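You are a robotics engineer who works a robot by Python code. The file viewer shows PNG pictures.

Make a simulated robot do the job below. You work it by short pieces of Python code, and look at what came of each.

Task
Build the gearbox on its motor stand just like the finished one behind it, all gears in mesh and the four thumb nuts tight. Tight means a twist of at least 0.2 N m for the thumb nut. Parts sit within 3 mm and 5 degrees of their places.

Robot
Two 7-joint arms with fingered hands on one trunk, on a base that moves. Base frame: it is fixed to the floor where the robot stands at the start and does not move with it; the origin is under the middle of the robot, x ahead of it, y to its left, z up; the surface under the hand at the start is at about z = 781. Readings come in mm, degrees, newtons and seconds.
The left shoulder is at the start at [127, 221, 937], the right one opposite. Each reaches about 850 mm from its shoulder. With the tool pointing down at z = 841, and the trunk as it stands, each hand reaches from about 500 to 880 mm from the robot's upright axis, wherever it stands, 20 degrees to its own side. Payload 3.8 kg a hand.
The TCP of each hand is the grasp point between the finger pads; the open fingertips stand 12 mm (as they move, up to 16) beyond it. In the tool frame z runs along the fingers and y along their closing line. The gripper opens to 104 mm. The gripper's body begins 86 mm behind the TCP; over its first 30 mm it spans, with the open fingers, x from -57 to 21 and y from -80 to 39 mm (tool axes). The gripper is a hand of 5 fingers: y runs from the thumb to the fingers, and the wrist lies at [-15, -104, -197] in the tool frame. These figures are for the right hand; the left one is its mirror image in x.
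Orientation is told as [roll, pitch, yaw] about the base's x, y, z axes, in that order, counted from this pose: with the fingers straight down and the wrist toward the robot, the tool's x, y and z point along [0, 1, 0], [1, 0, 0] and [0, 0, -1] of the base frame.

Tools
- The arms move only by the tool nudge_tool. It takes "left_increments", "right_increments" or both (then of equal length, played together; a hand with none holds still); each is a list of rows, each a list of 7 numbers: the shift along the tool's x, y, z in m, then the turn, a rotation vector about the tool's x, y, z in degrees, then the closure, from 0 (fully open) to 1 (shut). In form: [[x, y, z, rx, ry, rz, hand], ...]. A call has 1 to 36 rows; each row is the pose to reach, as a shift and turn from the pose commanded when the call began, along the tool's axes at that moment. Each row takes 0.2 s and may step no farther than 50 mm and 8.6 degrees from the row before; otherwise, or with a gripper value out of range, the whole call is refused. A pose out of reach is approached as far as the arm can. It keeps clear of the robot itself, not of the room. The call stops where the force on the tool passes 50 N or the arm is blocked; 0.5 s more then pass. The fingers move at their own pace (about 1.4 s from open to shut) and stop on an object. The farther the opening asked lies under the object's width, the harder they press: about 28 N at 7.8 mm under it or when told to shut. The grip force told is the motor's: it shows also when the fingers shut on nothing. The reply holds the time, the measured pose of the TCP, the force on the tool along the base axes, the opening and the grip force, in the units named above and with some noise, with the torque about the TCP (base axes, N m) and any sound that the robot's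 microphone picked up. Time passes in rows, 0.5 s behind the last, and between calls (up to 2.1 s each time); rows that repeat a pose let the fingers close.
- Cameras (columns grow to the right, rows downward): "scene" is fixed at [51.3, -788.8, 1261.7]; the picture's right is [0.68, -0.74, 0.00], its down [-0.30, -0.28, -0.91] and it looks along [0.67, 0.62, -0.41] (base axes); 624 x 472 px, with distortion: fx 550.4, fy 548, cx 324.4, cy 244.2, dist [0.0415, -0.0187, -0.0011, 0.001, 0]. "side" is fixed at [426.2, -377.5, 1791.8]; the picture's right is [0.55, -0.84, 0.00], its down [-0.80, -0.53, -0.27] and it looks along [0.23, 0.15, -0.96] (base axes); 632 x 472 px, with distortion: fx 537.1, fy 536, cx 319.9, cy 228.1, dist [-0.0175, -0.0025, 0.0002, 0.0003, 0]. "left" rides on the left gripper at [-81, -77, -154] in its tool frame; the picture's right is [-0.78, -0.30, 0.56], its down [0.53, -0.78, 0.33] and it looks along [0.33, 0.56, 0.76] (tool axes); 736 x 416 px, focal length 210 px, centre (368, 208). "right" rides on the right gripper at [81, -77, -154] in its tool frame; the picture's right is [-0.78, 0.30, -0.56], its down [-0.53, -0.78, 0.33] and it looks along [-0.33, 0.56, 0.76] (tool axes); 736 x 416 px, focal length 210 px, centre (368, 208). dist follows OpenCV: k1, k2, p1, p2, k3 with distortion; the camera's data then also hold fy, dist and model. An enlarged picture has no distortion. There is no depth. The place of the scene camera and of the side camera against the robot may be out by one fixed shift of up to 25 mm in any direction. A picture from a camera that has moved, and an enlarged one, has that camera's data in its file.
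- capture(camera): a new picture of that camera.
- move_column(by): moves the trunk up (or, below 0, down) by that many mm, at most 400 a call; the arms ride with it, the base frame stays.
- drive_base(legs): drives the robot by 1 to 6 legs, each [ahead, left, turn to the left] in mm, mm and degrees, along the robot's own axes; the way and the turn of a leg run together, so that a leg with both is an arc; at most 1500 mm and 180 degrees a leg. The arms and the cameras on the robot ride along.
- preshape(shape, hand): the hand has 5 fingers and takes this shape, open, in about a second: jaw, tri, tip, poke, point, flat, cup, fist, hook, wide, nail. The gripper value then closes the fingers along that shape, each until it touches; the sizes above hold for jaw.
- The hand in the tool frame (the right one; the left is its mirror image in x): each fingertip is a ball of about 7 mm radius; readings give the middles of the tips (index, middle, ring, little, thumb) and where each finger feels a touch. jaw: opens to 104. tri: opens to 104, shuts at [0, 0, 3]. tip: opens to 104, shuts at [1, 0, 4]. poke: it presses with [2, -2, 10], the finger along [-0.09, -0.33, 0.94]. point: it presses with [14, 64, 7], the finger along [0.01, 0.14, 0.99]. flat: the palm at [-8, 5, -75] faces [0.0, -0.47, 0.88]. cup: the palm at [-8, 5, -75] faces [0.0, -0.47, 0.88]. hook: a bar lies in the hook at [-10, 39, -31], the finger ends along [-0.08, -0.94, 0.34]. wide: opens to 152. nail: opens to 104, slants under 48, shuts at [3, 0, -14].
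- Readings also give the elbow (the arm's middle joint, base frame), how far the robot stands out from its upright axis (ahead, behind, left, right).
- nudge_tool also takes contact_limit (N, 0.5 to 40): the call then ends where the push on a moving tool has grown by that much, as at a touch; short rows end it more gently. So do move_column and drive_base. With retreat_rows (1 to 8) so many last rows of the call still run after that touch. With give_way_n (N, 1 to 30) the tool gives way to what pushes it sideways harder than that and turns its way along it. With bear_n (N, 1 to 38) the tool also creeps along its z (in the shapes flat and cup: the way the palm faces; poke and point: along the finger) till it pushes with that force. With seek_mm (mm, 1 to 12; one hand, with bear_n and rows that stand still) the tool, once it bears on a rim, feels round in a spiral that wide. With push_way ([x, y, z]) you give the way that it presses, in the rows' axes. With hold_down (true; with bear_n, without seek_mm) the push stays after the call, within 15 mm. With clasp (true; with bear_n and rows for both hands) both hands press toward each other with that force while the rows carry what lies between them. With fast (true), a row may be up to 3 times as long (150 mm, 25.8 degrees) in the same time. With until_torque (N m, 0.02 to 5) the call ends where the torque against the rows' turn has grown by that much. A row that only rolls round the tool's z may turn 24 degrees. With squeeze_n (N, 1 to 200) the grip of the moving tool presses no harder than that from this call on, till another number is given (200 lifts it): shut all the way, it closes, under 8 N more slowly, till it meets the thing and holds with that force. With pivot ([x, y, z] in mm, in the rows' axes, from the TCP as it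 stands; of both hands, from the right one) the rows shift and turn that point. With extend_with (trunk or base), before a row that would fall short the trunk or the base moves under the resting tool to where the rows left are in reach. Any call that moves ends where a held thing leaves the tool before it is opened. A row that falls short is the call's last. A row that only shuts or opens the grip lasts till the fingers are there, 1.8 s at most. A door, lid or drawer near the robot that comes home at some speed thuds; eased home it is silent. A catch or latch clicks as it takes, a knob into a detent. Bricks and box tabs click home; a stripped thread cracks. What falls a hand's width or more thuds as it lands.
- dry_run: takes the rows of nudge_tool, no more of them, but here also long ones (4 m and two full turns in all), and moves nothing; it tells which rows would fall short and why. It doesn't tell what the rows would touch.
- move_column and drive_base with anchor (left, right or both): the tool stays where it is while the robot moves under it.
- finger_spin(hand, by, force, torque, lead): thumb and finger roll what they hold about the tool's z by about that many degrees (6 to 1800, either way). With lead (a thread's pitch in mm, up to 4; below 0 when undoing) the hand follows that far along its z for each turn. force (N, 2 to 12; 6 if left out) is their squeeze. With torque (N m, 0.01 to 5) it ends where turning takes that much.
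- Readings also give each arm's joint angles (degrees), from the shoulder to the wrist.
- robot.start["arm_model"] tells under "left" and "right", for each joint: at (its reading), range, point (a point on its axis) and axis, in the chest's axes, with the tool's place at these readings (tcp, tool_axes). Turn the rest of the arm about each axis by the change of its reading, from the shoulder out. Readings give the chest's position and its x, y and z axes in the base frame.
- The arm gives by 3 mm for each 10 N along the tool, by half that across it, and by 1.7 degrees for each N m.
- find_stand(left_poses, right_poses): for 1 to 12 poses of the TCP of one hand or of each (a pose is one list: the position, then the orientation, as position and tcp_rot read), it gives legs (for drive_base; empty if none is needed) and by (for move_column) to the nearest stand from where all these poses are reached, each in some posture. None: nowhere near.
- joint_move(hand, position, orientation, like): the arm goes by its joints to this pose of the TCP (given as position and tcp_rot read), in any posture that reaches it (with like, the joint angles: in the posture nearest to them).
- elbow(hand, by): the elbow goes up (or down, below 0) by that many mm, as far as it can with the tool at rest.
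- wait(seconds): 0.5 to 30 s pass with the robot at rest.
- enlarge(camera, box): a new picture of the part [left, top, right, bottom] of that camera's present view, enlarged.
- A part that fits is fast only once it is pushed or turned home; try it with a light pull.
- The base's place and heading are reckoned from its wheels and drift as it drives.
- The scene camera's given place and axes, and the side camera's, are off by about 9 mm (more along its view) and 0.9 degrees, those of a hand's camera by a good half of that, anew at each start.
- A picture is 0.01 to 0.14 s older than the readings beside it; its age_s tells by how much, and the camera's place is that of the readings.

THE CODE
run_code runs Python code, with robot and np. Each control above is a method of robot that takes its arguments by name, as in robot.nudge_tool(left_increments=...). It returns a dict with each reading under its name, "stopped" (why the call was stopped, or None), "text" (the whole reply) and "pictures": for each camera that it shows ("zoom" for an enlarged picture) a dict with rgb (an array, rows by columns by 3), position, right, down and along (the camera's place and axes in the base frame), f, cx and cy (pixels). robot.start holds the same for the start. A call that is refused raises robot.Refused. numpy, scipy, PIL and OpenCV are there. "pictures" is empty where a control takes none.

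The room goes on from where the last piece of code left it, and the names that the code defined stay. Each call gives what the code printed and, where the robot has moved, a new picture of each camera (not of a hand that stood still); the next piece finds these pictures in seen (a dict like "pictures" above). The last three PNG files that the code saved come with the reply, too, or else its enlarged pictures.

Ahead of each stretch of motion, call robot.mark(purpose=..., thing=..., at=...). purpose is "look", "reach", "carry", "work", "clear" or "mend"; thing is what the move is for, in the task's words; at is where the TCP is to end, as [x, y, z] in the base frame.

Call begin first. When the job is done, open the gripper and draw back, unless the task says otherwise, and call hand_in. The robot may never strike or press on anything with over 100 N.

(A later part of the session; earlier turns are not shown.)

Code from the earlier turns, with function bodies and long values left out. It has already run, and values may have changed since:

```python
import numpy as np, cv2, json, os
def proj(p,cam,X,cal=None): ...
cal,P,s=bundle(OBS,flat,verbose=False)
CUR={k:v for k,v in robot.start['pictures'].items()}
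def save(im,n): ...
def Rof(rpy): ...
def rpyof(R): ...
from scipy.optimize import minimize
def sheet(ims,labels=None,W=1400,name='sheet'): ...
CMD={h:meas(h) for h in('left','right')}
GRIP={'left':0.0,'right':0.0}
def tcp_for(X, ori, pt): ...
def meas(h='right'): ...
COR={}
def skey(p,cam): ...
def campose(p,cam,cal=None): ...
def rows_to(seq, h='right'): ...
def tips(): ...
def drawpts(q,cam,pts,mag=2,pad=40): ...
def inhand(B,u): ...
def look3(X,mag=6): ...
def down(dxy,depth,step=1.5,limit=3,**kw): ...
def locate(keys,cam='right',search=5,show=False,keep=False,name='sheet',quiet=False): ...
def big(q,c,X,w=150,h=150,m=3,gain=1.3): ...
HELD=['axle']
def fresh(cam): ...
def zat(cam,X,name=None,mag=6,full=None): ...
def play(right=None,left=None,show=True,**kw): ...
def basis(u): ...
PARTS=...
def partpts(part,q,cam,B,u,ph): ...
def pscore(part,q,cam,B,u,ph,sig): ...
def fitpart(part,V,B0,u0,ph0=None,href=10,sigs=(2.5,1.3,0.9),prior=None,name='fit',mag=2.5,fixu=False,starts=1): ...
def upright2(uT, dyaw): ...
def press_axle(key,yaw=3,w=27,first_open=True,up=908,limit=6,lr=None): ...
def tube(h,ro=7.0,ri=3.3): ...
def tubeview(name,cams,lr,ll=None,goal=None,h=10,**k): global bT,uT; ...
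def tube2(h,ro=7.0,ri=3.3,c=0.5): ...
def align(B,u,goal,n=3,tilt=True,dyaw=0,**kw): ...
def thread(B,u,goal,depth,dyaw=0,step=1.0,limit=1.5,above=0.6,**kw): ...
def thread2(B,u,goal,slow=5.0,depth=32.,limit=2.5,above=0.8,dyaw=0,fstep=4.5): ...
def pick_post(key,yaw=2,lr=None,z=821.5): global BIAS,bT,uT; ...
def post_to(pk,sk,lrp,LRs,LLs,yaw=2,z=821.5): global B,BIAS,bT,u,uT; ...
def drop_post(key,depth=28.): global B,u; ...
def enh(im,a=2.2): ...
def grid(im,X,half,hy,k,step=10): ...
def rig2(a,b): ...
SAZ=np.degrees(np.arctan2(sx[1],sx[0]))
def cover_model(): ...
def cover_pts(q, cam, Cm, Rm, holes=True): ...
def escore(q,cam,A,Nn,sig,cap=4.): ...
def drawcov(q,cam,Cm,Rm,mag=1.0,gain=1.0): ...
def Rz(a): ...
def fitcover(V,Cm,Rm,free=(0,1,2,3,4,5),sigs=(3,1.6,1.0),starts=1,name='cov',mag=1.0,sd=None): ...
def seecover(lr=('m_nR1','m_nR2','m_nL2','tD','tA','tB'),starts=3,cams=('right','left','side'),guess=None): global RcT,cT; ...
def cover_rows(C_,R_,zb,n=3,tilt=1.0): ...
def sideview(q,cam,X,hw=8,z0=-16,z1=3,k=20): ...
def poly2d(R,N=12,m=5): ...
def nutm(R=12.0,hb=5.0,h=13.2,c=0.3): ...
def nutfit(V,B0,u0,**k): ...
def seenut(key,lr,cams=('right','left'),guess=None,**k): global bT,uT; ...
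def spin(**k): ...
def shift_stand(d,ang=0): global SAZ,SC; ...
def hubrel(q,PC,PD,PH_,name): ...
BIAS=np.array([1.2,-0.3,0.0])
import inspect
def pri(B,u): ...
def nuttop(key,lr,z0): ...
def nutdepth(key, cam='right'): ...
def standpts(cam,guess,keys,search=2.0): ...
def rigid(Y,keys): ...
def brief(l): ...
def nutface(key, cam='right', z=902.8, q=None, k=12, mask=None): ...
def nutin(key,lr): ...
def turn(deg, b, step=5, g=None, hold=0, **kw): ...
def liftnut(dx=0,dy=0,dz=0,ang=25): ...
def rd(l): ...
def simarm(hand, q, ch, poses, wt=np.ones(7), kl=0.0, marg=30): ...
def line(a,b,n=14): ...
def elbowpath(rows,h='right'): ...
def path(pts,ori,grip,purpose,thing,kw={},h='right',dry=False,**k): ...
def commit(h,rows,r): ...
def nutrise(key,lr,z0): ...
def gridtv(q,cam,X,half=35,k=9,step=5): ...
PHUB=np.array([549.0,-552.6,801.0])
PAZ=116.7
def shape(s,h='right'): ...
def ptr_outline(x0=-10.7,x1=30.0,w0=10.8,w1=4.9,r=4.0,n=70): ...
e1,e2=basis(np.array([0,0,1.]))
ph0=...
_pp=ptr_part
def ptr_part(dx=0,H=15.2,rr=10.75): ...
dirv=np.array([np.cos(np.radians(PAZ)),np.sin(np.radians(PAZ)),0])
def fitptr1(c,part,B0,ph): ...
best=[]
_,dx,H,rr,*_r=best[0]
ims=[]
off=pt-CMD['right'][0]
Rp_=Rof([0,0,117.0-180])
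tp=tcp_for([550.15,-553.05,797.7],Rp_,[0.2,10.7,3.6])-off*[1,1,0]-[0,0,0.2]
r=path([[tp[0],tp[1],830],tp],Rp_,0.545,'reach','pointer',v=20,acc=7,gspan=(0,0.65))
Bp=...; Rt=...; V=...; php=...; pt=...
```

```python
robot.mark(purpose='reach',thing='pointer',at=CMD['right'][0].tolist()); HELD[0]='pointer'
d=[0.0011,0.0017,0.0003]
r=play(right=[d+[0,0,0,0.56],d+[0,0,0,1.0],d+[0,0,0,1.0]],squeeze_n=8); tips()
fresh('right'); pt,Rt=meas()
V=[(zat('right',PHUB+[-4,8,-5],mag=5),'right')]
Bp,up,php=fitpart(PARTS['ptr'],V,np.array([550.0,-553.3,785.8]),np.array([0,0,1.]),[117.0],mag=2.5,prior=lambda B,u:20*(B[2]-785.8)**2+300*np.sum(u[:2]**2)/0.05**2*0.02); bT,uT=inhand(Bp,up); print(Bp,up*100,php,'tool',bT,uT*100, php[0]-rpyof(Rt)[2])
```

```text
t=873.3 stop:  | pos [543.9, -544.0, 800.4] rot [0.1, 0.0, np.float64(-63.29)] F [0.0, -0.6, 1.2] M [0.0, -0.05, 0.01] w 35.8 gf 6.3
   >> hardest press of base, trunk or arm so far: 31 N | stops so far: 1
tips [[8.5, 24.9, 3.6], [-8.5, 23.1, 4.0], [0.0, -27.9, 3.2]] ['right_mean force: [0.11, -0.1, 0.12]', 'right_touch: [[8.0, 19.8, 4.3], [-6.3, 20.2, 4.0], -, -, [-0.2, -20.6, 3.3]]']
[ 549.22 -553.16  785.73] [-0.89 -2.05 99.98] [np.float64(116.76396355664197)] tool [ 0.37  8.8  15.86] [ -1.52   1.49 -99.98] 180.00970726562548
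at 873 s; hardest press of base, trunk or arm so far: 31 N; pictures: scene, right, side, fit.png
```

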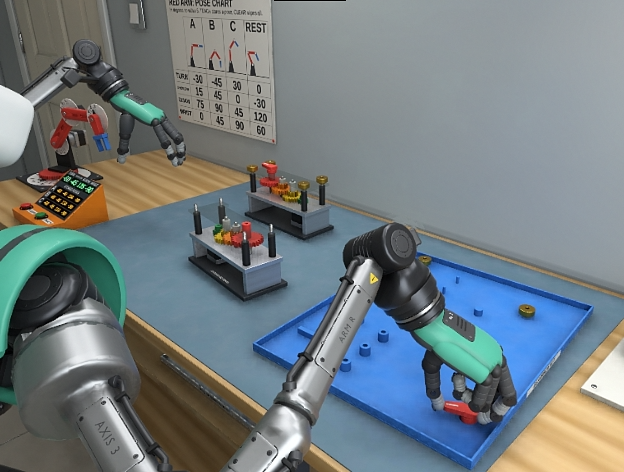

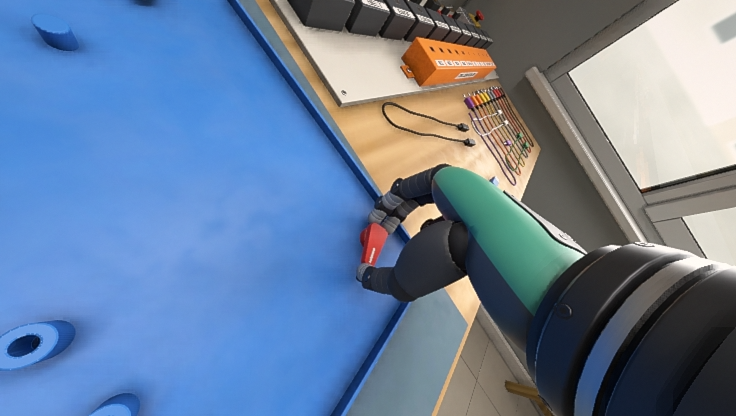

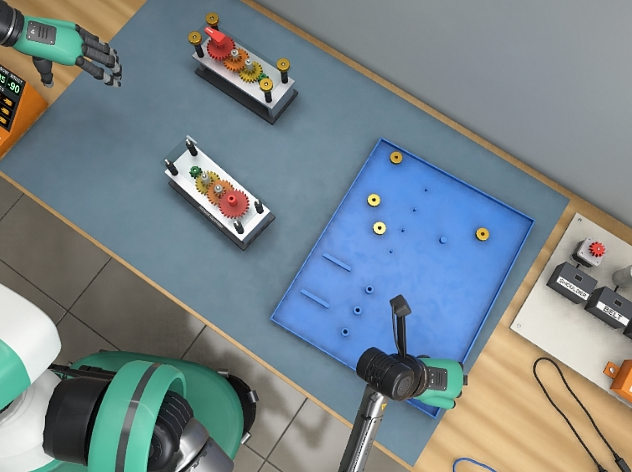

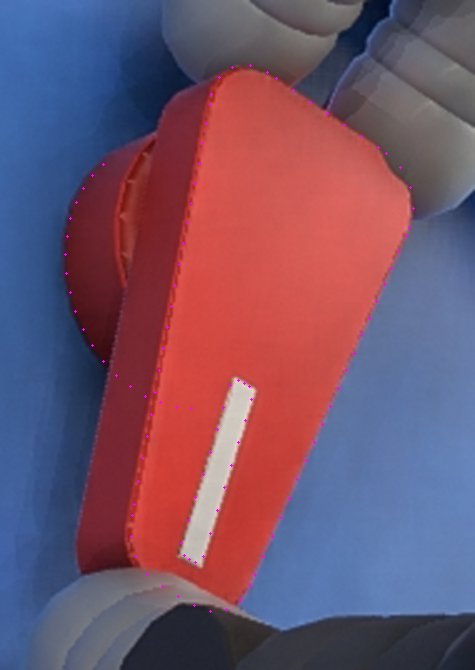

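```python
bT=np.array([0.4,8.8,15.8]); uT=np.array([0,0,-1.]); HUB=P['rt']+[-0.13,0.9,0]
Rg=Rof([0,0,SAZ+180]); t1=tcp_for(HUB+[0,0,3.5],Rg,bT)-BIAS; p0=CMD['right'][0]
r=path([[p0[0],p0[1],900],[590,-380,955],[t1[0],t1[1],955],t1],Rg,None,'carry','pointer',ospan=(0.1,0.88),v=40)
if r is not None:
    print(r['right_joint angles']); look3(HUB+[0,0,6])
    print({k:np.round(proj(CUR['right'],'right',P[k])) for k in('tA','tB','tC','tD','x1','x2','m_nR1','m_nR2','m_nL2')})
```

```text
elbow: nearest the table [ 316. -503.  922.] gap 152 | end [ 420. -445.  968.] q [-43. 101.  97. 110. 118. -81. -20.] margin 6
t=879.5 stop:  | pos [594.0, -100.7, 918.5] rot [0.0, -0.1, np.float64(81.81)] F [-0.1, 0.3, -0.2] M [-0.01, 0.03, -0.01] w 37.1 gf 8.3
   >> hardest press of base, trunk or arm so far: 31 N | stops so far: 1
tips [[7.9, 25.4, 3.1], [-7.4, 23.7, 3.3], [0.0, -27.9, 3.2]] ['right_touch: [[6.9, 19.6, 2.4], [-4.9, 20.0, 4.1], -, -, [-0.1, -20.9, 3.2]]']
elbow [417.5, -443.7, 966.5]
[-41.1, 101.1, 95.4, 109.7, 118.7, -80.6, -20.5]
{'tA': array([412., 167.]), 'tB': array([384., 143.]), 'tC': array([380., 287.]), 'tD': array([334., 262.]), 'x1': array([381., 194.]), 'x2': array([373., 216.]), 'm_nR1': array([488., 244.]), 'm_nR2': array([506., 256.]), 'm_nL2': array([496., 180.])}
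at 879 s; hardest press of base, trunk or arm so far: 31 N; pictures: scene, right, side, look.png
```

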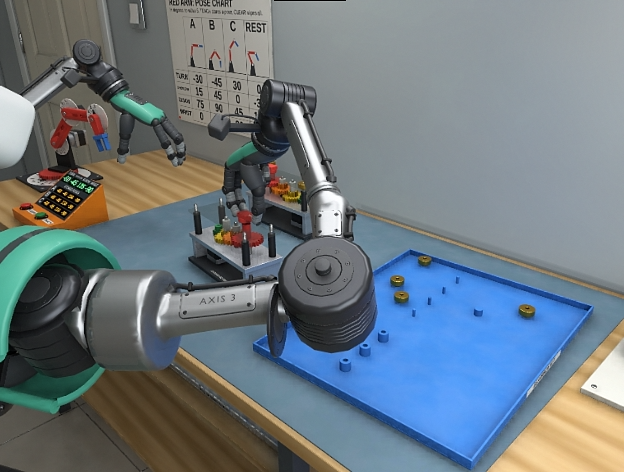

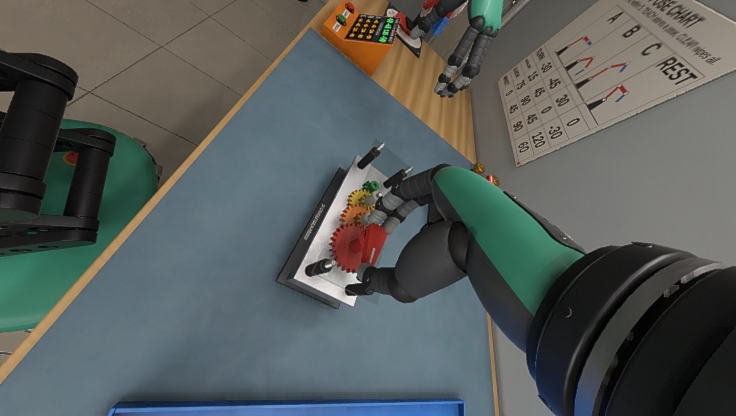

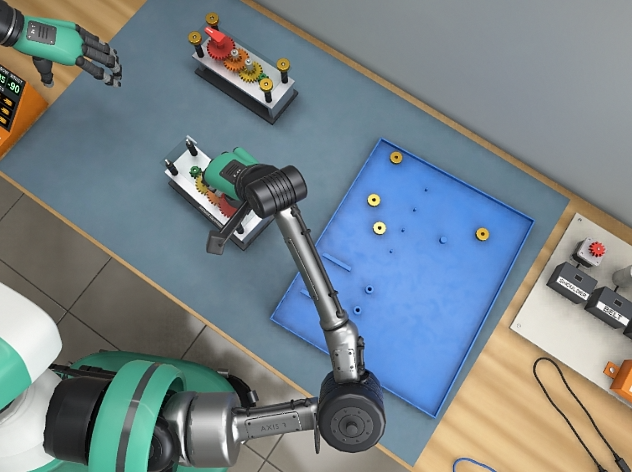

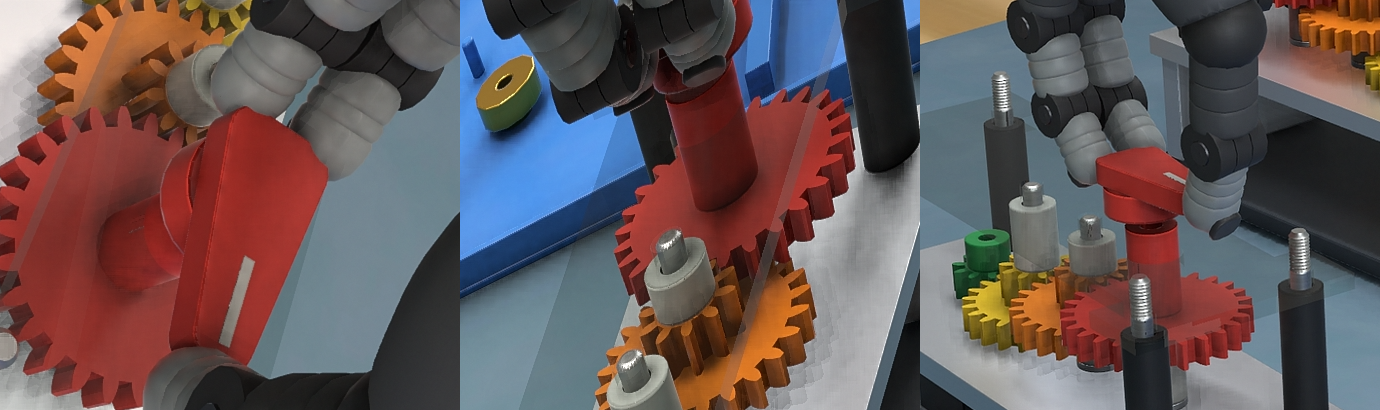

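```python
locate(['tA','tB','tD','x1'],search=3,show=True)
locate(['tA','tB','tC','tD','x1'],cam='scene',search=2,name='s2',show=True)
pt,Rt=meas()
V=[(zat('right',HUB+[0,-4,0],mag=4.5),'right'),(zat('scene',HUB+[0,0,-3]),'scene')]
Bp,up,php=fitpart(PARTS['ptr'],V,pt+Rt@bT,Rt@uT,[SAZ%360],mag=2.5,starts=3); print('pointer',Bp,up*100,php[0]-360,'tool',inhand(Bp,up))
V2=[(zat('right',HUB-[0,0,22],mag=4),'right'),(zat('scene',HUB-[0,0,20]),'scene')]
Br,ur,phr=fitpart(PARTS['red'],V2,HUB-[0,0,34.2],np.array([0,0,1.]),None,href=15,mag=2,starts=2,name='fit2'); print('gear',Br,ur*100,phr,'top',Br+ur*34.2)
print('pointer bottom minus hub top',Bp-(Br+ur*34.2),Bp-HUB)
```

```text
right corr [ 0.45  0.91 -0.3  -0.03  0.01  0.04] n 4 dropped [] rms 0.61 | true [ 593.59 -101.85  918.41] [ 0.06 -0.14 81.9 ] minus cmd [0.21 0.51 0.11]
scene corr [-0.14 -0.11 -0.37  0.1   0.09 -0.11] n 4 dropped ['tD'] rms 1.18
scores [np.float64(520.9), np.float64(520.9), np.float64(451.8)]
pointer [592.97 -94.71 904.44] [ 1.52  4.99 99.86] -98.61653193828977 tool (array([ 1.6 ,  6.94, 13.99]), array([-0.01,  0.05, -1.  ]))
scores [np.float64(2050.5), np.float64(2050.1)]
gear [595.41 -94.29 865.38] [  0.75  -0.24 100.  ] [np.float64(11.210134252815397)] top [595.66 -94.37 899.58]
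pointer bottom minus hub top [-2.69 -0.34  4.86] [-2.48 -0.82  5.44]
at 879 s; hardest press of base, trunk or arm so far: 31 N; pictures: s2.png, fit.png, fit2.png
```

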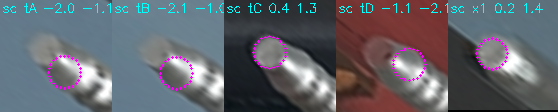

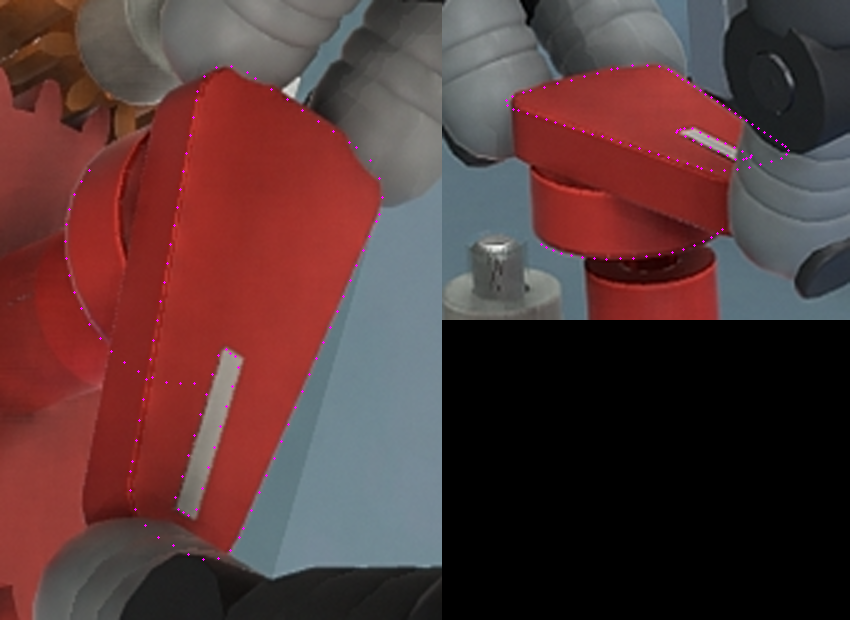

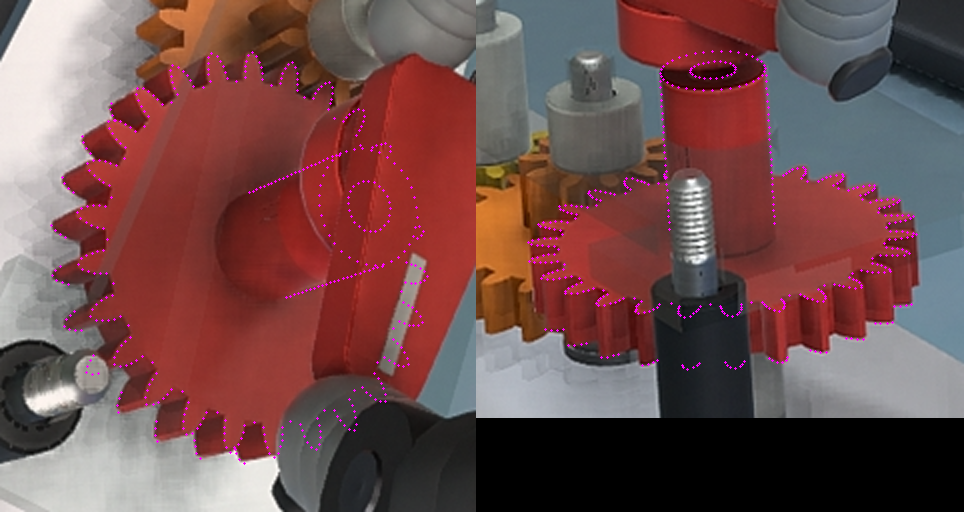

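```python
COR.pop(skey(CUR['scene'],'scene'),None); fresh('scene')
qs=zat('scene',HUB+[0,0,-3])
# scene camera tied to the red gear alone
def fit1(part,q,c,B0,u0,ph,free):
    def mk(x):
        B=np.array(B0,float)+np.array(free).T@x[:len(free)]; return B,[ph+x[len(free)]]
    def f(x,sg): B,p=mk(x); return -pscore(part,q,c,B,u0,p,sg)
    y=np.zeros(len(free)+1)
    for sg in(2.5,1.3,.9): s=minimize(f,y,args=(sg,),method='Nelder-Mead',options=dict(xatol=.02,fatol=.02,initial_simplex=np.vstack([y,y+np.eye(len(y))*.4]))); y=s.x
    return mk(y)+(-s.fun,)
ez=np.array([0,0,1.]); XY=[[1,0,0],[0,1,0]]
qr=zat('right',HUB+[0,-4,-8],mag=4)
G0=HUB-[0,0,34.2]
for c,q in(('right',qr),('scene',zat('scene',HUB-[0,0,20]))):
    Bg,pg,s=fit1(PARTS['red'],q,c,G0,ez,11.2,XY); print(c,'gear at z 864.8',Bg-G0,pg)
for z in(902.6,903.4,904.2):
    for c,q in(('right',qr),('scene',qs)):
        for uu in([0,0,1.],[0,.03,1.],[0.01,.06,1.]):
            uu=np.array(uu)/np.linalg.norm(uu); Bq,pq,s=fit1(PARTS['ptr'],q,c,[594,-93.5,z],uu,SAZ%360,XY); print(z,c,uu[:2],(Bq-HUB)[:2],round(pq[0]-360,1),round(s))
save(big(qs,'scene',HUB+[0,0,4],70,55,8,1.3),'tv')
```

```text
right gear at z 864.8 [ 0.1  -0.08  0.  ] [np.float64(11.3269949193893)]
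scene gear at z 864.8 [0.43 1.04 0.  ] [np.float64(11.087532448415427)]
902.6 right [0. 0.] [-1.17  0.97] -96.7 276
902.6 right [0.   0.03] [-1.28  0.3 ] -97.4 282
902.6 right [0.01 0.06] [-1.41 -0.14] -98.4 281
902.6 scene [0. 0.] [0.37 4.05] -96.2 236
902.6 scene [0.   0.03] [0.33 3.79] -102.5 238
902.6 scene [0.01 0.06] [0.26 3.18] -100.8 259
903.4 right [0. 0.] [-1.79  0.37] -96.5 269
903.4 right [0.   0.03] [-1.71 -0.12] -97.7 280
903.4 right [0.01 0.06] [-1.85 -0.54] -98.6 284
903.4 scene [0. 0.] [-0.9   2.32] -96.2 234
903.4 scene [0.   0.03] [-0.93  1.69] -98.6 252
903.4 scene [0.01 0.06] [-1.    1.61] -100.9 259
904.2 right [0. 0.] [-2.05  0.32] -97.0 268
904.2 right [0.   0.03] [-2.16 -0.44] -97.9 276
904.2 right [0.01 0.06] [-2.38 -0.89] -98.6 283
904.2 scene [0. 0.] [-2.16  0.69] -96.3 233
904.2 scene [0.   0.03] [-2.17  0.05] -98.7 250
904.2 scene [0.01 0.06] [-2.27 -0.03] -101.0 260
scene origin 241 158 mag 8
at 879 s; hardest press of base, trunk or arm so far: 31 N; pictures: tv.png
```

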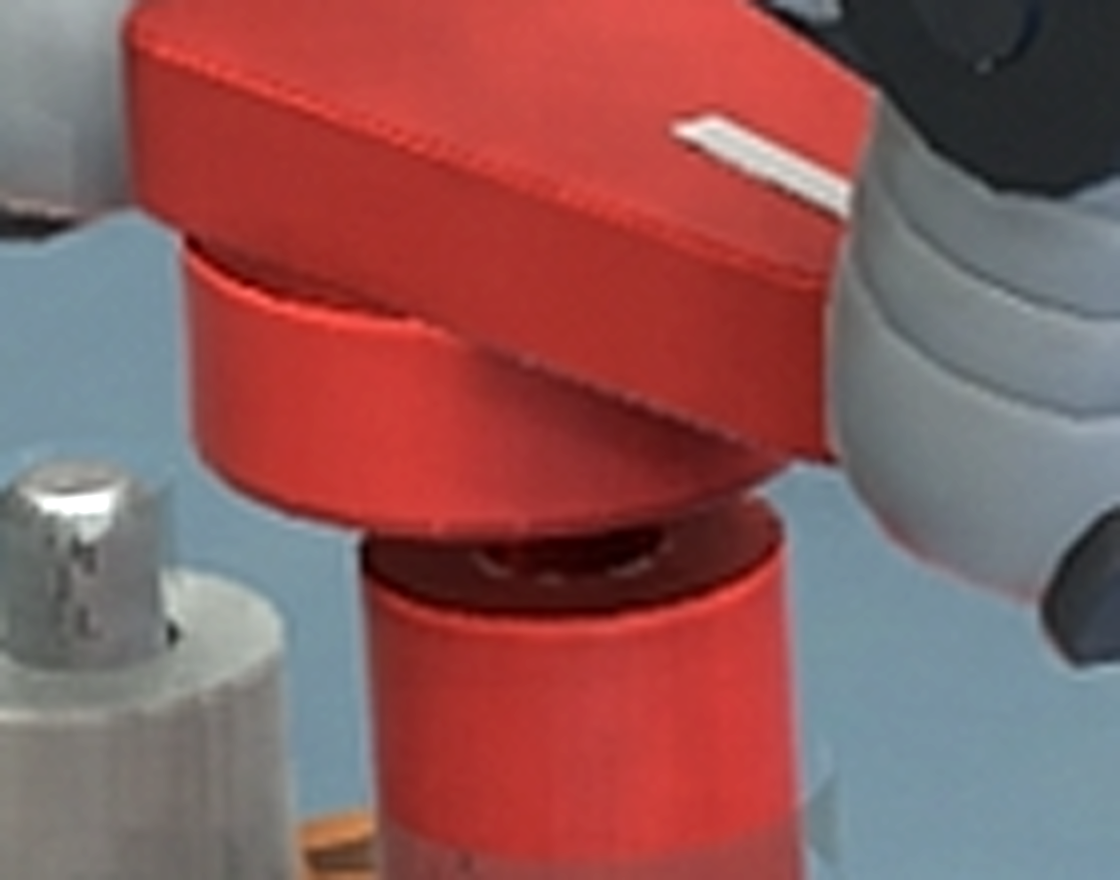

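```python
B=HUB+[-2.5,-0.35,4.9]; u=np.array([0.008,0.042,1.]); u/=np.linalg.norm(u); bT,uT=inhand(B,u)
robot.mark(purpose='carry',thing='pointer',at=(CMD['right'][0]-[0,0,12]).tolist())
r=align(B,u,HUB+[0,0,1.2],n=3,dyaw=0.2); tips()
locate(['tA','tB','tD','x1'],search=2); fresh('scene'); pt,Rt=meas(); Bq=pt+Rt@bT; print(Bq-HUB)
qs=zat('scene',HUB+[0,0,-3]); qr=zat('right',HUB+[0,-4,-8],mag=4)
for c,q in(('right',qr),('scene',zat('scene',HUB-[0,0,20]))):
    Bg,pg,s=fit1(PARTS['red'],q,c,G0,ez,11.2,XY); print(c,'gear at z 864.8',Bg-G0,pg)
for z in(899.6,900.4):
    for c,q in(('right',qr),('scene',qs)):
        for uu in([0,-.03,1.],[0,0,1.],[0,.03,1.]):
            uu=np.array(uu)/np.linalg.norm(uu); Bq,pq,s=fit1(PARTS['ptr'],q,c,[HUB[0],HUB[1],z],uu,SAZ%360,XY); print(z,c,uu[:2],(Bq-HUB)[:2],round(pq[0]-360,1),round(s))
save(big(qs,'scene',HUB+[0,0,2],70,55,8,1.3),'tv')
```

```text
t=880.5 stop:  | pos [595.2, -101.4, 914.4] rot [-0.1, -2.5, np.float64(81.81)] F [1.2, -0.3, -0.7] M [0.02, 0.01, 0.02] w 36.1 gf 8.0
   >> hardest press of base, trunk or arm so far: 31 N | stops so far: 1
tips [[9.5, 25.2, 4.1], [-9.4, 23.1, 2.5], [0.5, -27.6, 3.3]] ['right_touch: [[7.7, 18.5, 4.1], [-7.0, 19.2, 2.6], -, -, [1.4, -21.3, 3.3]]']
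right corr [ 0.55  0.98  0.38  0.02 -0.03  0.09] n 4 dropped [] rms 0.73 | true [ 595.77 -101.67  914.56] [-0.05 -2.56 81.89] minus cmd [-0.02  0.93  0.29]
[-0.2   0.42  1.38]
right gear at z 864.8 [ 0.22 -0.08  0.  ] [np.float64(11.130661897477182)]
scene gear at z 864.8 [0.42 1.04 0.  ] [np.float64(11.071763256187333)]
899.6 right [ 0.   -0.03] [0.58 0.97] -97.3 279
899.6 right [0. 0.] [0.55 0.64] -98.2 283
899.6 right [0.   0.03] [0.63 0.1 ] -99.3 281
899.6 scene [ 0.   -0.03] [1.74 3.19] -97.7 231
899.6 scene [0. 0.] [1.77 2.66] -103.6 239
899.6 scene [0.   0.03] [2.21 3.05] -102.5 234
900.4 right [ 0.   -0.03] [0.08 0.6 ] -97.4 274
900.4 right [0. 0.] [0.08 0.18] -98.3 282
900.4 right [0.   0.03] [ 0.19 -0.36] -99.6 281
900.4 scene [ 0.   -0.03] [0.45 1.61] -97.7 230
900.4 scene [0. 0.] [0.48 1.21] -99.9 239
900.4 scene [0.   0.03] [1.07 1.24] -103.1 234
scene origin 242 164 mag 8
at 880 s; hardest press of base, trunk or arm so far: 31 N; pictures: scene, right, side, tv.png
```

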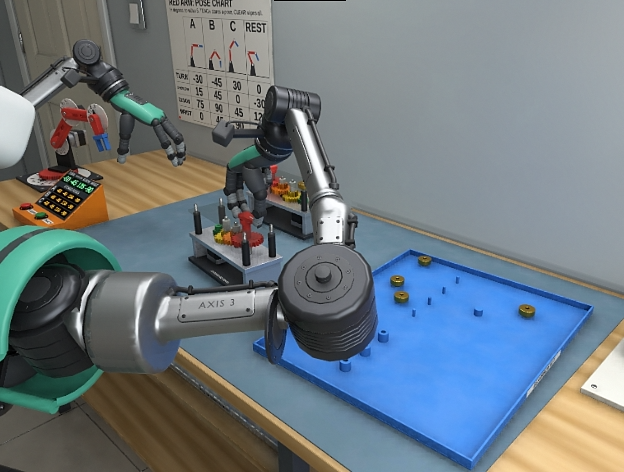

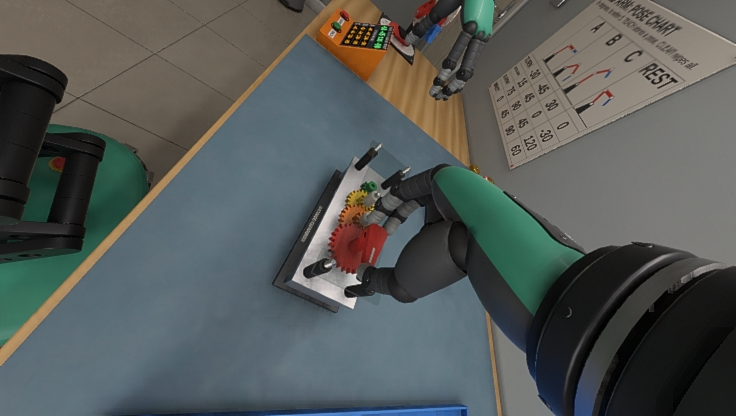

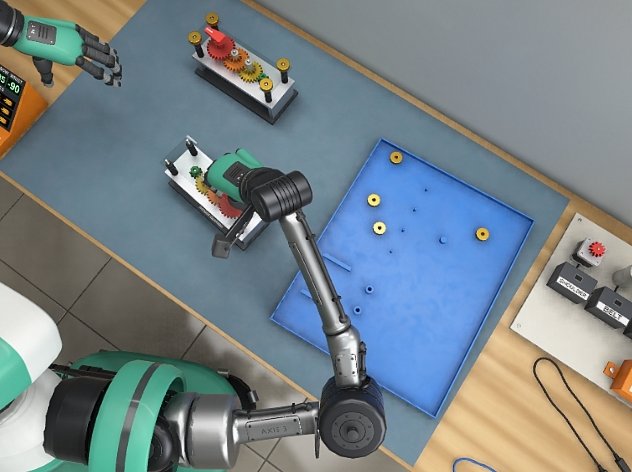

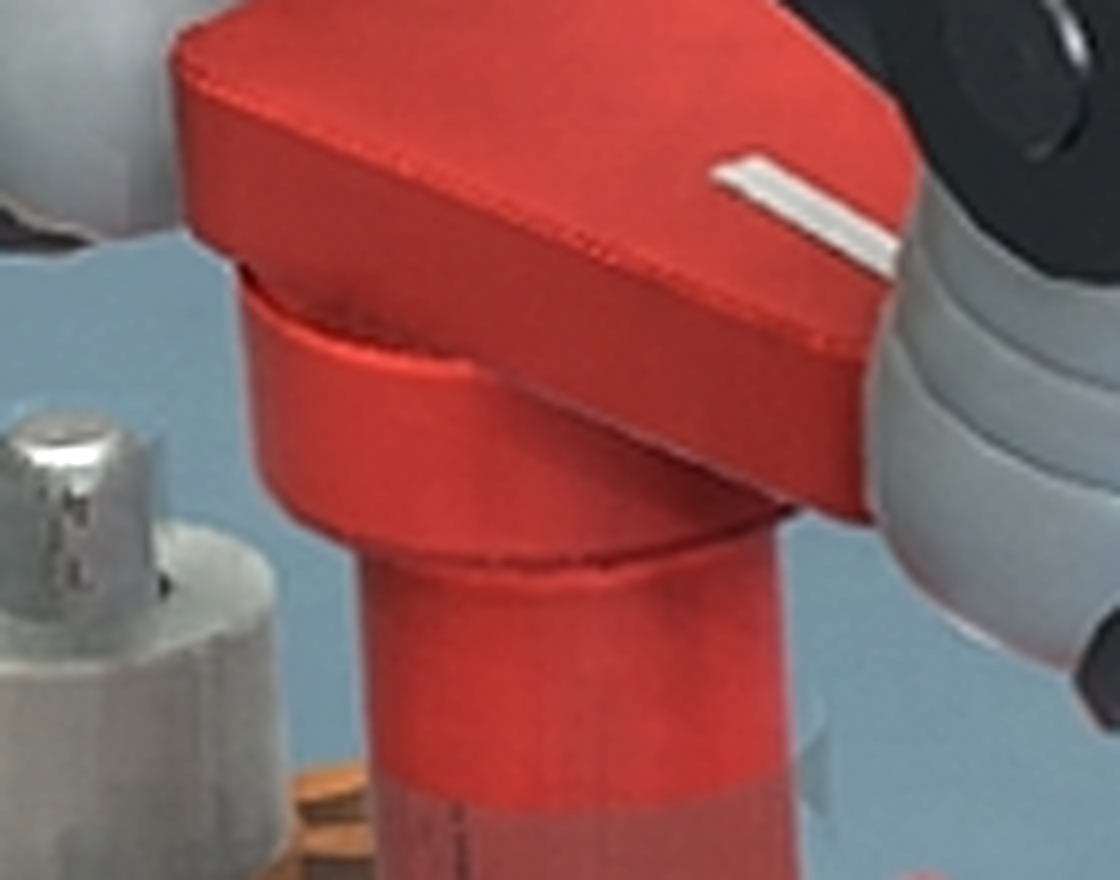

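```python
r=down((0.1,-0.2),11.0,step=1.0,limit=4.5); tips()
locate(['tA','tB','tD','x1'],search=2); fresh('scene'); qs=zat('scene',HUB+[0,0,-3]); qr=zat('right',HUB+[0,-4,-8],mag=4)
Bp,up,php=fitpart(PARTS['ptr'],[(qr,'right')],HUB-[0,0,7.5],ez,[SAZ%360],mag=2.5,prior=lambda B,u:30*np.sum((B[:2]-HUB[:2])**2)); print('pointer',Bp,up*100,php[0]-360)
save(big(qs,'scene',HUB+[0,0,-2],70,55,8,1.3),'tv')
```

```text
t=882.0 stop: stopped in row 5 (right hand): the force on the tool changed by as muc | pos [593.9, -101.8, 911.2] rot [-0.1, -2.5, np.float64(81.81)] F [0.0, 0.3, 2.5] M [-0.02, 0.02, 0.0] w 36.2 gf 8.7
   syncR [-0.04 -2.41 81.89] [1. 1. 1.]
   sync [ 595.09 -102.51  912.06] moved [-0.8   0.29 -0.01]
   >> hardest press of base, trunk or arm so far: 31 N | stops so far: 1
tips [[8.7, 23.6, 4.0], [-9.4, 23.1, 2.5], [0.5, -27.1, 3.3]] ['right_touch: [[8.1, 18.6, 3.2], [-7.2, 19.0, 3.7], -, -, [0.1, -22.4, 3.0]]']
right corr [-0.58  0.33  0.32  0.05  0.02  0.06] n 4 dropped [] rms 0.64 | true [ 595.65 -102.38  913.27] [ 0.   -2.46 81.82] minus cmd [0.56 0.13 1.21]
pointer [595.49 -93.94 888.7 ] [ 4.86 16.94 98.44] -99.54726074162505
scene origin 243 178 mag 8
at 882 s; hardest press of base, trunk or arm so far: 31 N; pictures: scene, side, fit.png, tv.png
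```

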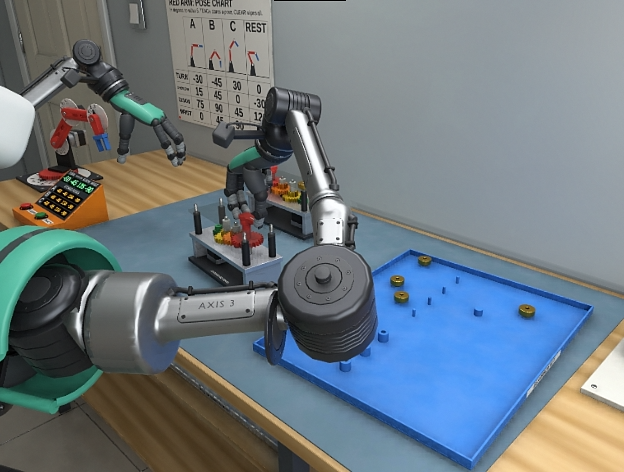

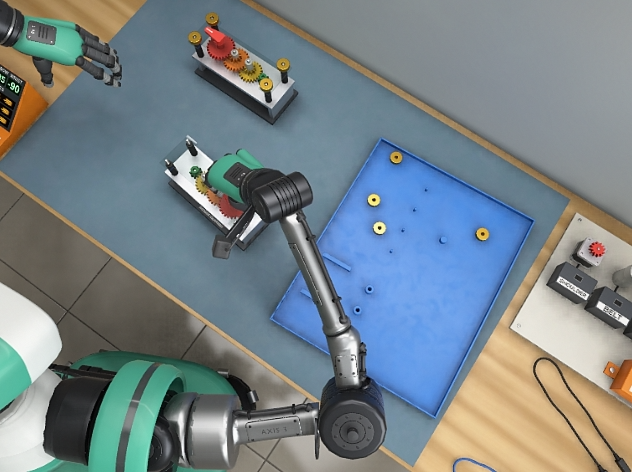

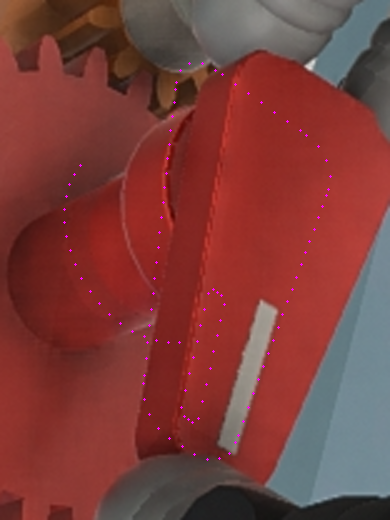

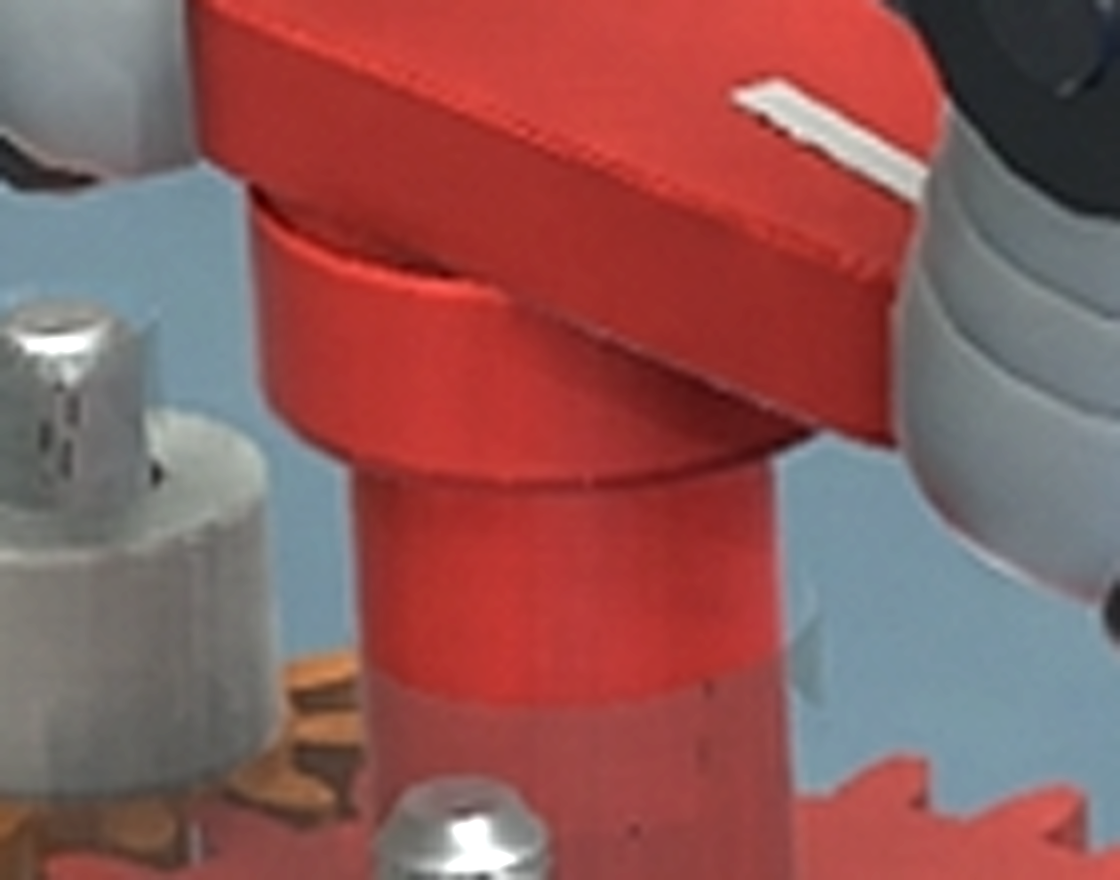

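```python
fresh('left'); ql=zat('left',HUB+[0,0,-2]); qr=zat('right',HUB+[0,0,-3],mag=6)
a=big(ql,'left',HUB+[0,0,-3],110,100,4,1.6); b_=big(qr,'right',HUB+[0,0,-3],110,100,4,1.6)
save(np.hstack([a,b_]),'tv')
```

```text
left origin 259 0 mag 4
right origin 257 106 mag 4
at 882 s; hardest press of base, trunk or arm so far: 31 N; pictures: tv.png
```

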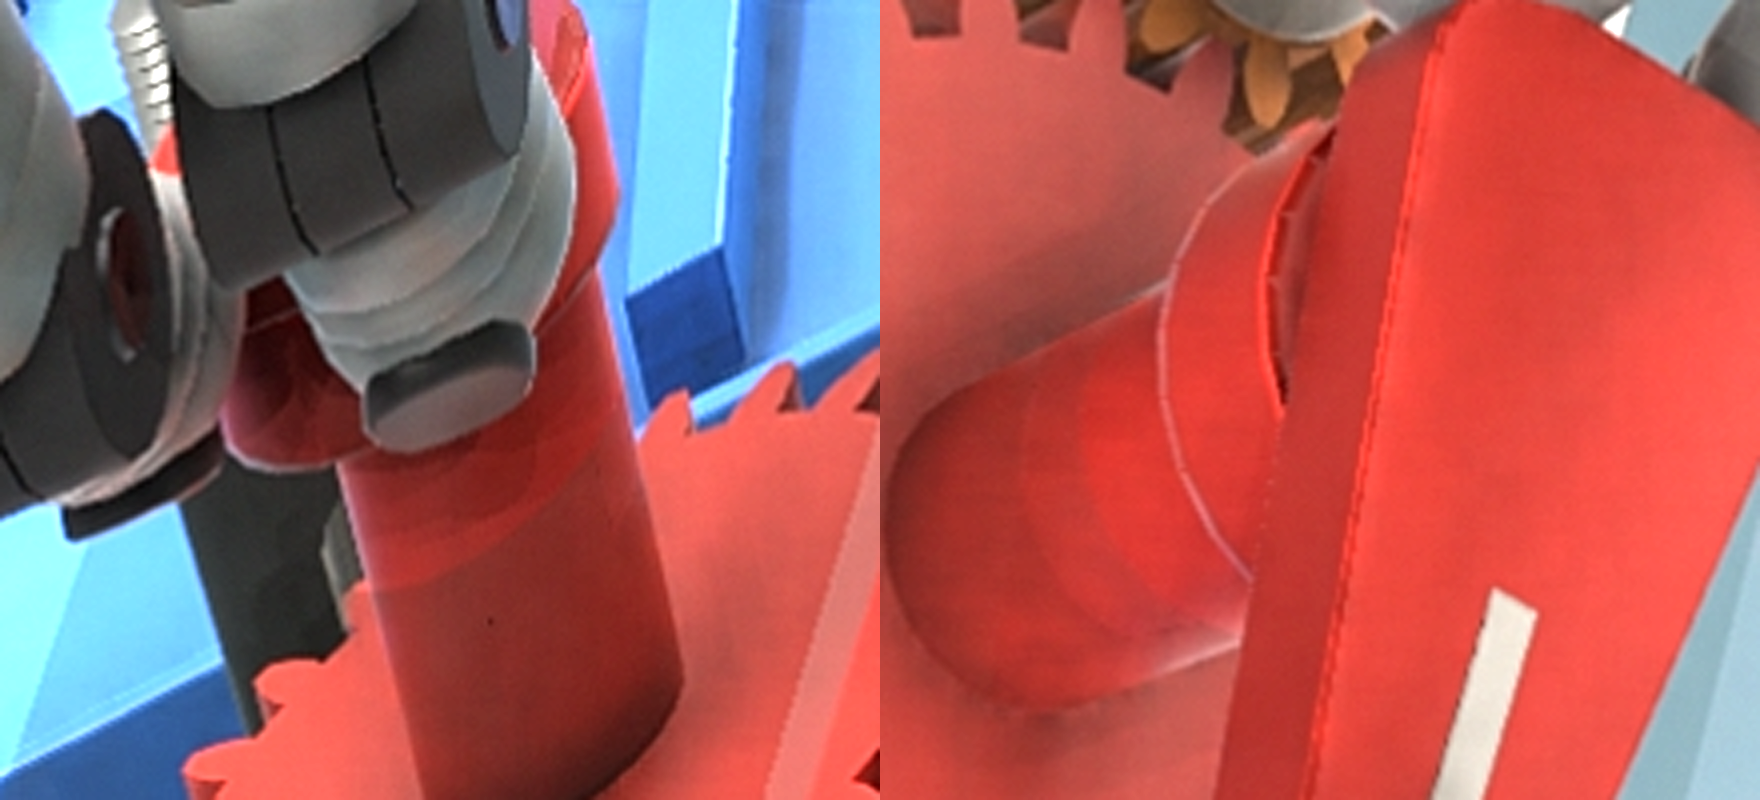

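```python
def sideview(q,cam,X,hw=16,z0=-22,z1=18,k=16):
    # picture resampled on the upright plane through X that faces the camera
    C,_=campose(q,cam); v=X-C; v[2]=0; v/=np.linalg.norm(v); e=np.array([v[1],-v[0],0])
    a=-hw+(np.arange(int(2*hw*k))+.5)/k; b=z1-(np.arange(int((z1-z0)*k))+.5)/k
    A,Bz=np.meshgrid(a,b); W=X+A[...,None]*e+Bz[...,None]*np.array([0,0,1.])
    uv=proj(q,cam,W.reshape(-1,3)).reshape(A.shape+(2,)).astype(np.float32)
    im=np.clip(cv2.remap(q['rgb'],uv[...,0],uv[...,1],cv2.INTER_CUBIC)*1.4,0,255).astype(np.uint8)
    for s in(-11,-7.5,7.5,11): im[::6,int((s+hw)*k)]=(0,255,255)
    for z in range(z0,z1,5): im[int((z1-z)*k)-1,:12]=(255,255,0)
    print(cam,'picture right is',e[:2]); return im
fresh('scene'); qs=zat('scene',HUB+[0,0,-3]); qr=zat('right',HUB+[0,0,-3],mag=5)
save(np.hstack([sideview(ql,'left',HUB.copy()),sideview(qs,'scene',HUB.copy()),sideview(qr,'right',HUB.copy())]),'tv')
```

```text
left picture right is [-0.97 -0.25]
scene picture right is [ 0.78 -0.62]
right picture right is [ 0.66 -0.75]
at 882 s; hardest press of base, trunk or arm so far: 31 N; pictures: tv.png
```

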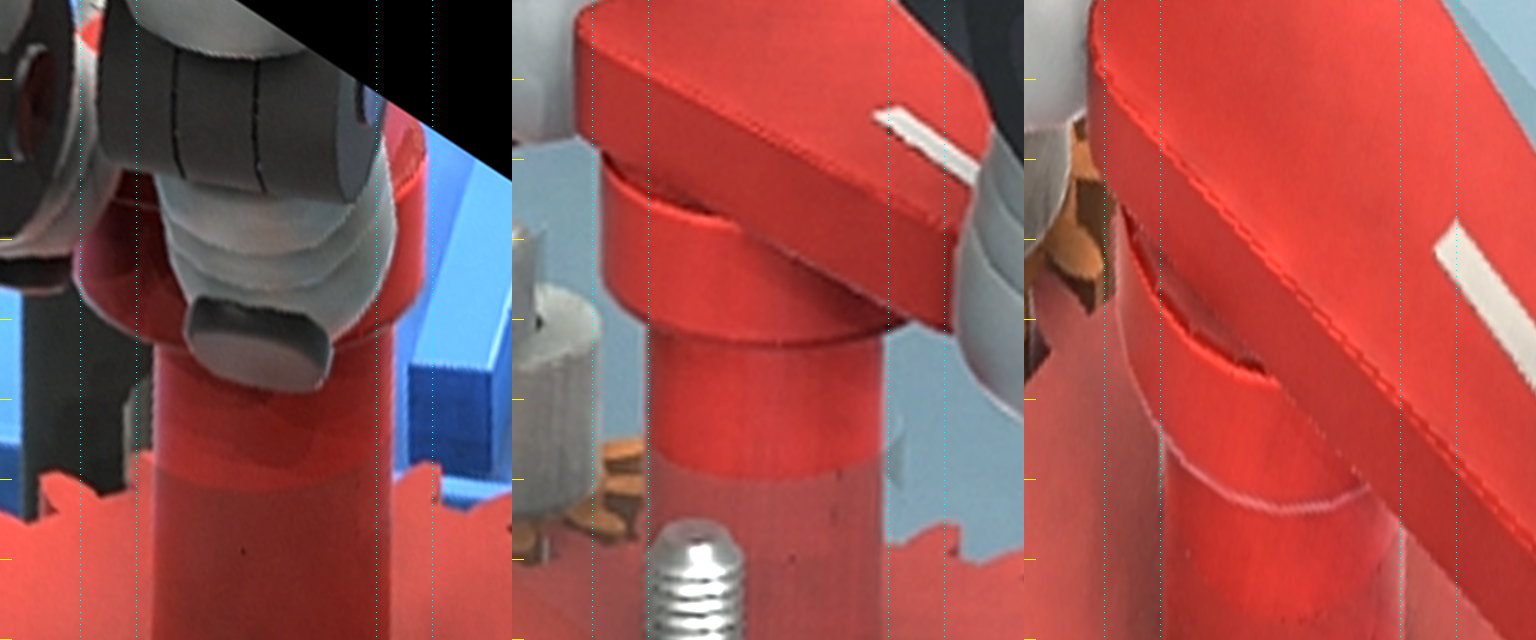

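```python
p0=CMD['right'][0]; g=GRIP['right']; d=np.array([-1.35,-0.45,0])
seq=[(p0+d*0.3+[0,0,1.0],None,g),(p0+d+[0,0,1.2],None,g)]+[(p0+d+[0,0,z],None,g) for z in np.r_[0.6,0,-.7,np.arange(-1.5,-9.6,-1.0)]]
r=play(right=rows_to(seq),contact_limit=4.5); tips(); print(p0-CMD['right'][0])
def views3(X,**k):
    for c in('left','scene','right'): fresh(c)
    save(np.hstack([sideview(zat(c,X+[0,0,-3],mag=m),c,X.copy(),**k) for c,m in(('left',6),('scene',6),('right',5))]),'tv')
views3(HUB)
```

```text
t=884.4 stop: stopped in row 9 (right hand): the force on the tool changed by as muc | pos [595.0, -102.2, 913.1] rot [-0.1, -2.5, np.float64(81.81)] F [-0.3, 0.3, 2.2] M [0.02, -0.01, -0.01] w 36.8 gf 8.1
   syncR [-0.08 -2.44 81.89] [1. 1. 1.]
   sync [ 593.9  -103.24  911.8 ] moved [-0.92 -0.65 -0.92]
   >> hardest press of base, trunk or arm so far: 31 N | stops so far: 1
tips [[8.4, 24.3, 3.6], [-8.7, 23.1, 2.7], [0.5, -27.1, 3.3]] ['right_touch: [[7.3, 18.9, 4.1], [-5.4, 19.5, 3.3], -, -, [0.3, -22.2, 2.6]]']
[1.19 0.74 0.25]
left picture right is [-0.97 -0.25]
scene picture right is [ 0.78 -0.62]
right picture right is [ 0.66 -0.75]
at 884 s; hardest press of base, trunk or arm so far: 31 N; pictures: scene, side, tv.png
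```

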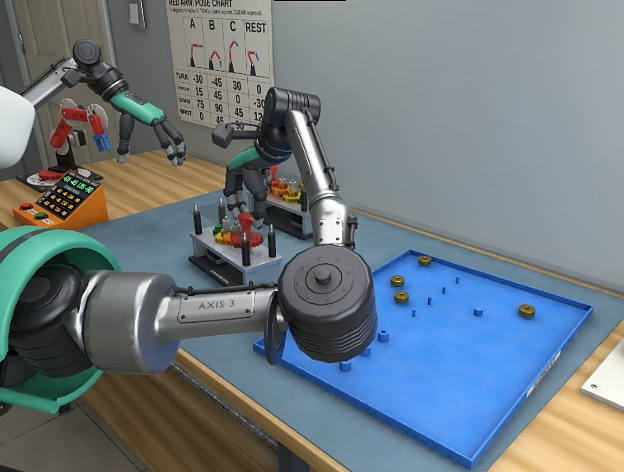

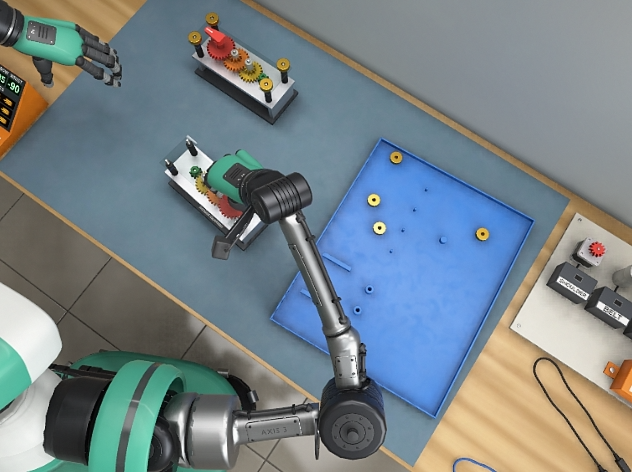

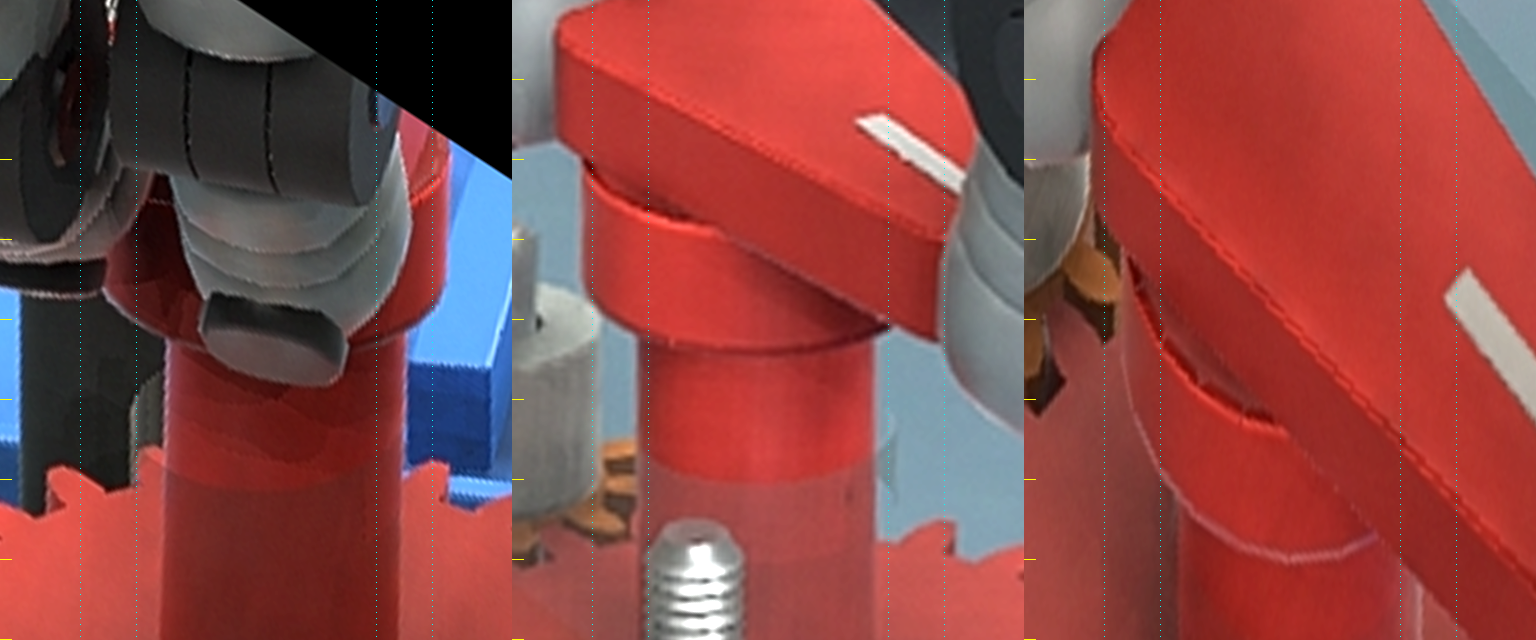

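```python
p0=CMD['right'][0]; g=GRIP['right']
r=play(right=rows_to([(p0+[0,0,2.0],None,g),(p0+[-0.2,-0.2,2.6],None,g)])); tips()
locate(['tA','tB','tD','x1'],search=2)
for c in('left','scene'): fresh(c)
save(np.hstack([sideview(zat(c,HUB+[0,0,-3],mag=m),c,HUB.copy()) for c,m in(('left',6),('scene',6),('right',5))]),'tv')
```

```text
t=885.0 stop:  | pos [592.9, -103.1, 915.4] rot [-0.1, -2.5, np.float64(81.81)] F [-0.4, 0.4, -0.4] M [0.0, 0.01, 0.0] w 36.8 gf 7.5
   >> hardest press of base, trunk or arm so far: 31 N | stops so far: 1
tips [[8.4, 24.3, 3.6], [-8.7, 23.1, 2.7], [0.5, -27.1, 3.3]] ['right_touch: [[6.6, 19.2, 4.3], [-6.0, 19.2, 2.9], -, -, [0.8, -21.8, 2.7]]']
right corr [ 0.39  1.39 -0.46 -0.05  0.03  0.12] n 4 dropped [] rms 0.75 | true [ 594.02 -103.09  914.84] [-0.09 -2.47 81.78] minus cmd [0.32 0.36 0.44]
left picture right is [-0.97 -0.25]
scene picture right is [ 0.78 -0.62]
right picture right is [ 0.65 -0.76]
at 885 s; hardest press of base, trunk or arm so far: 31 N; pictures: scene, side, tv.png
```

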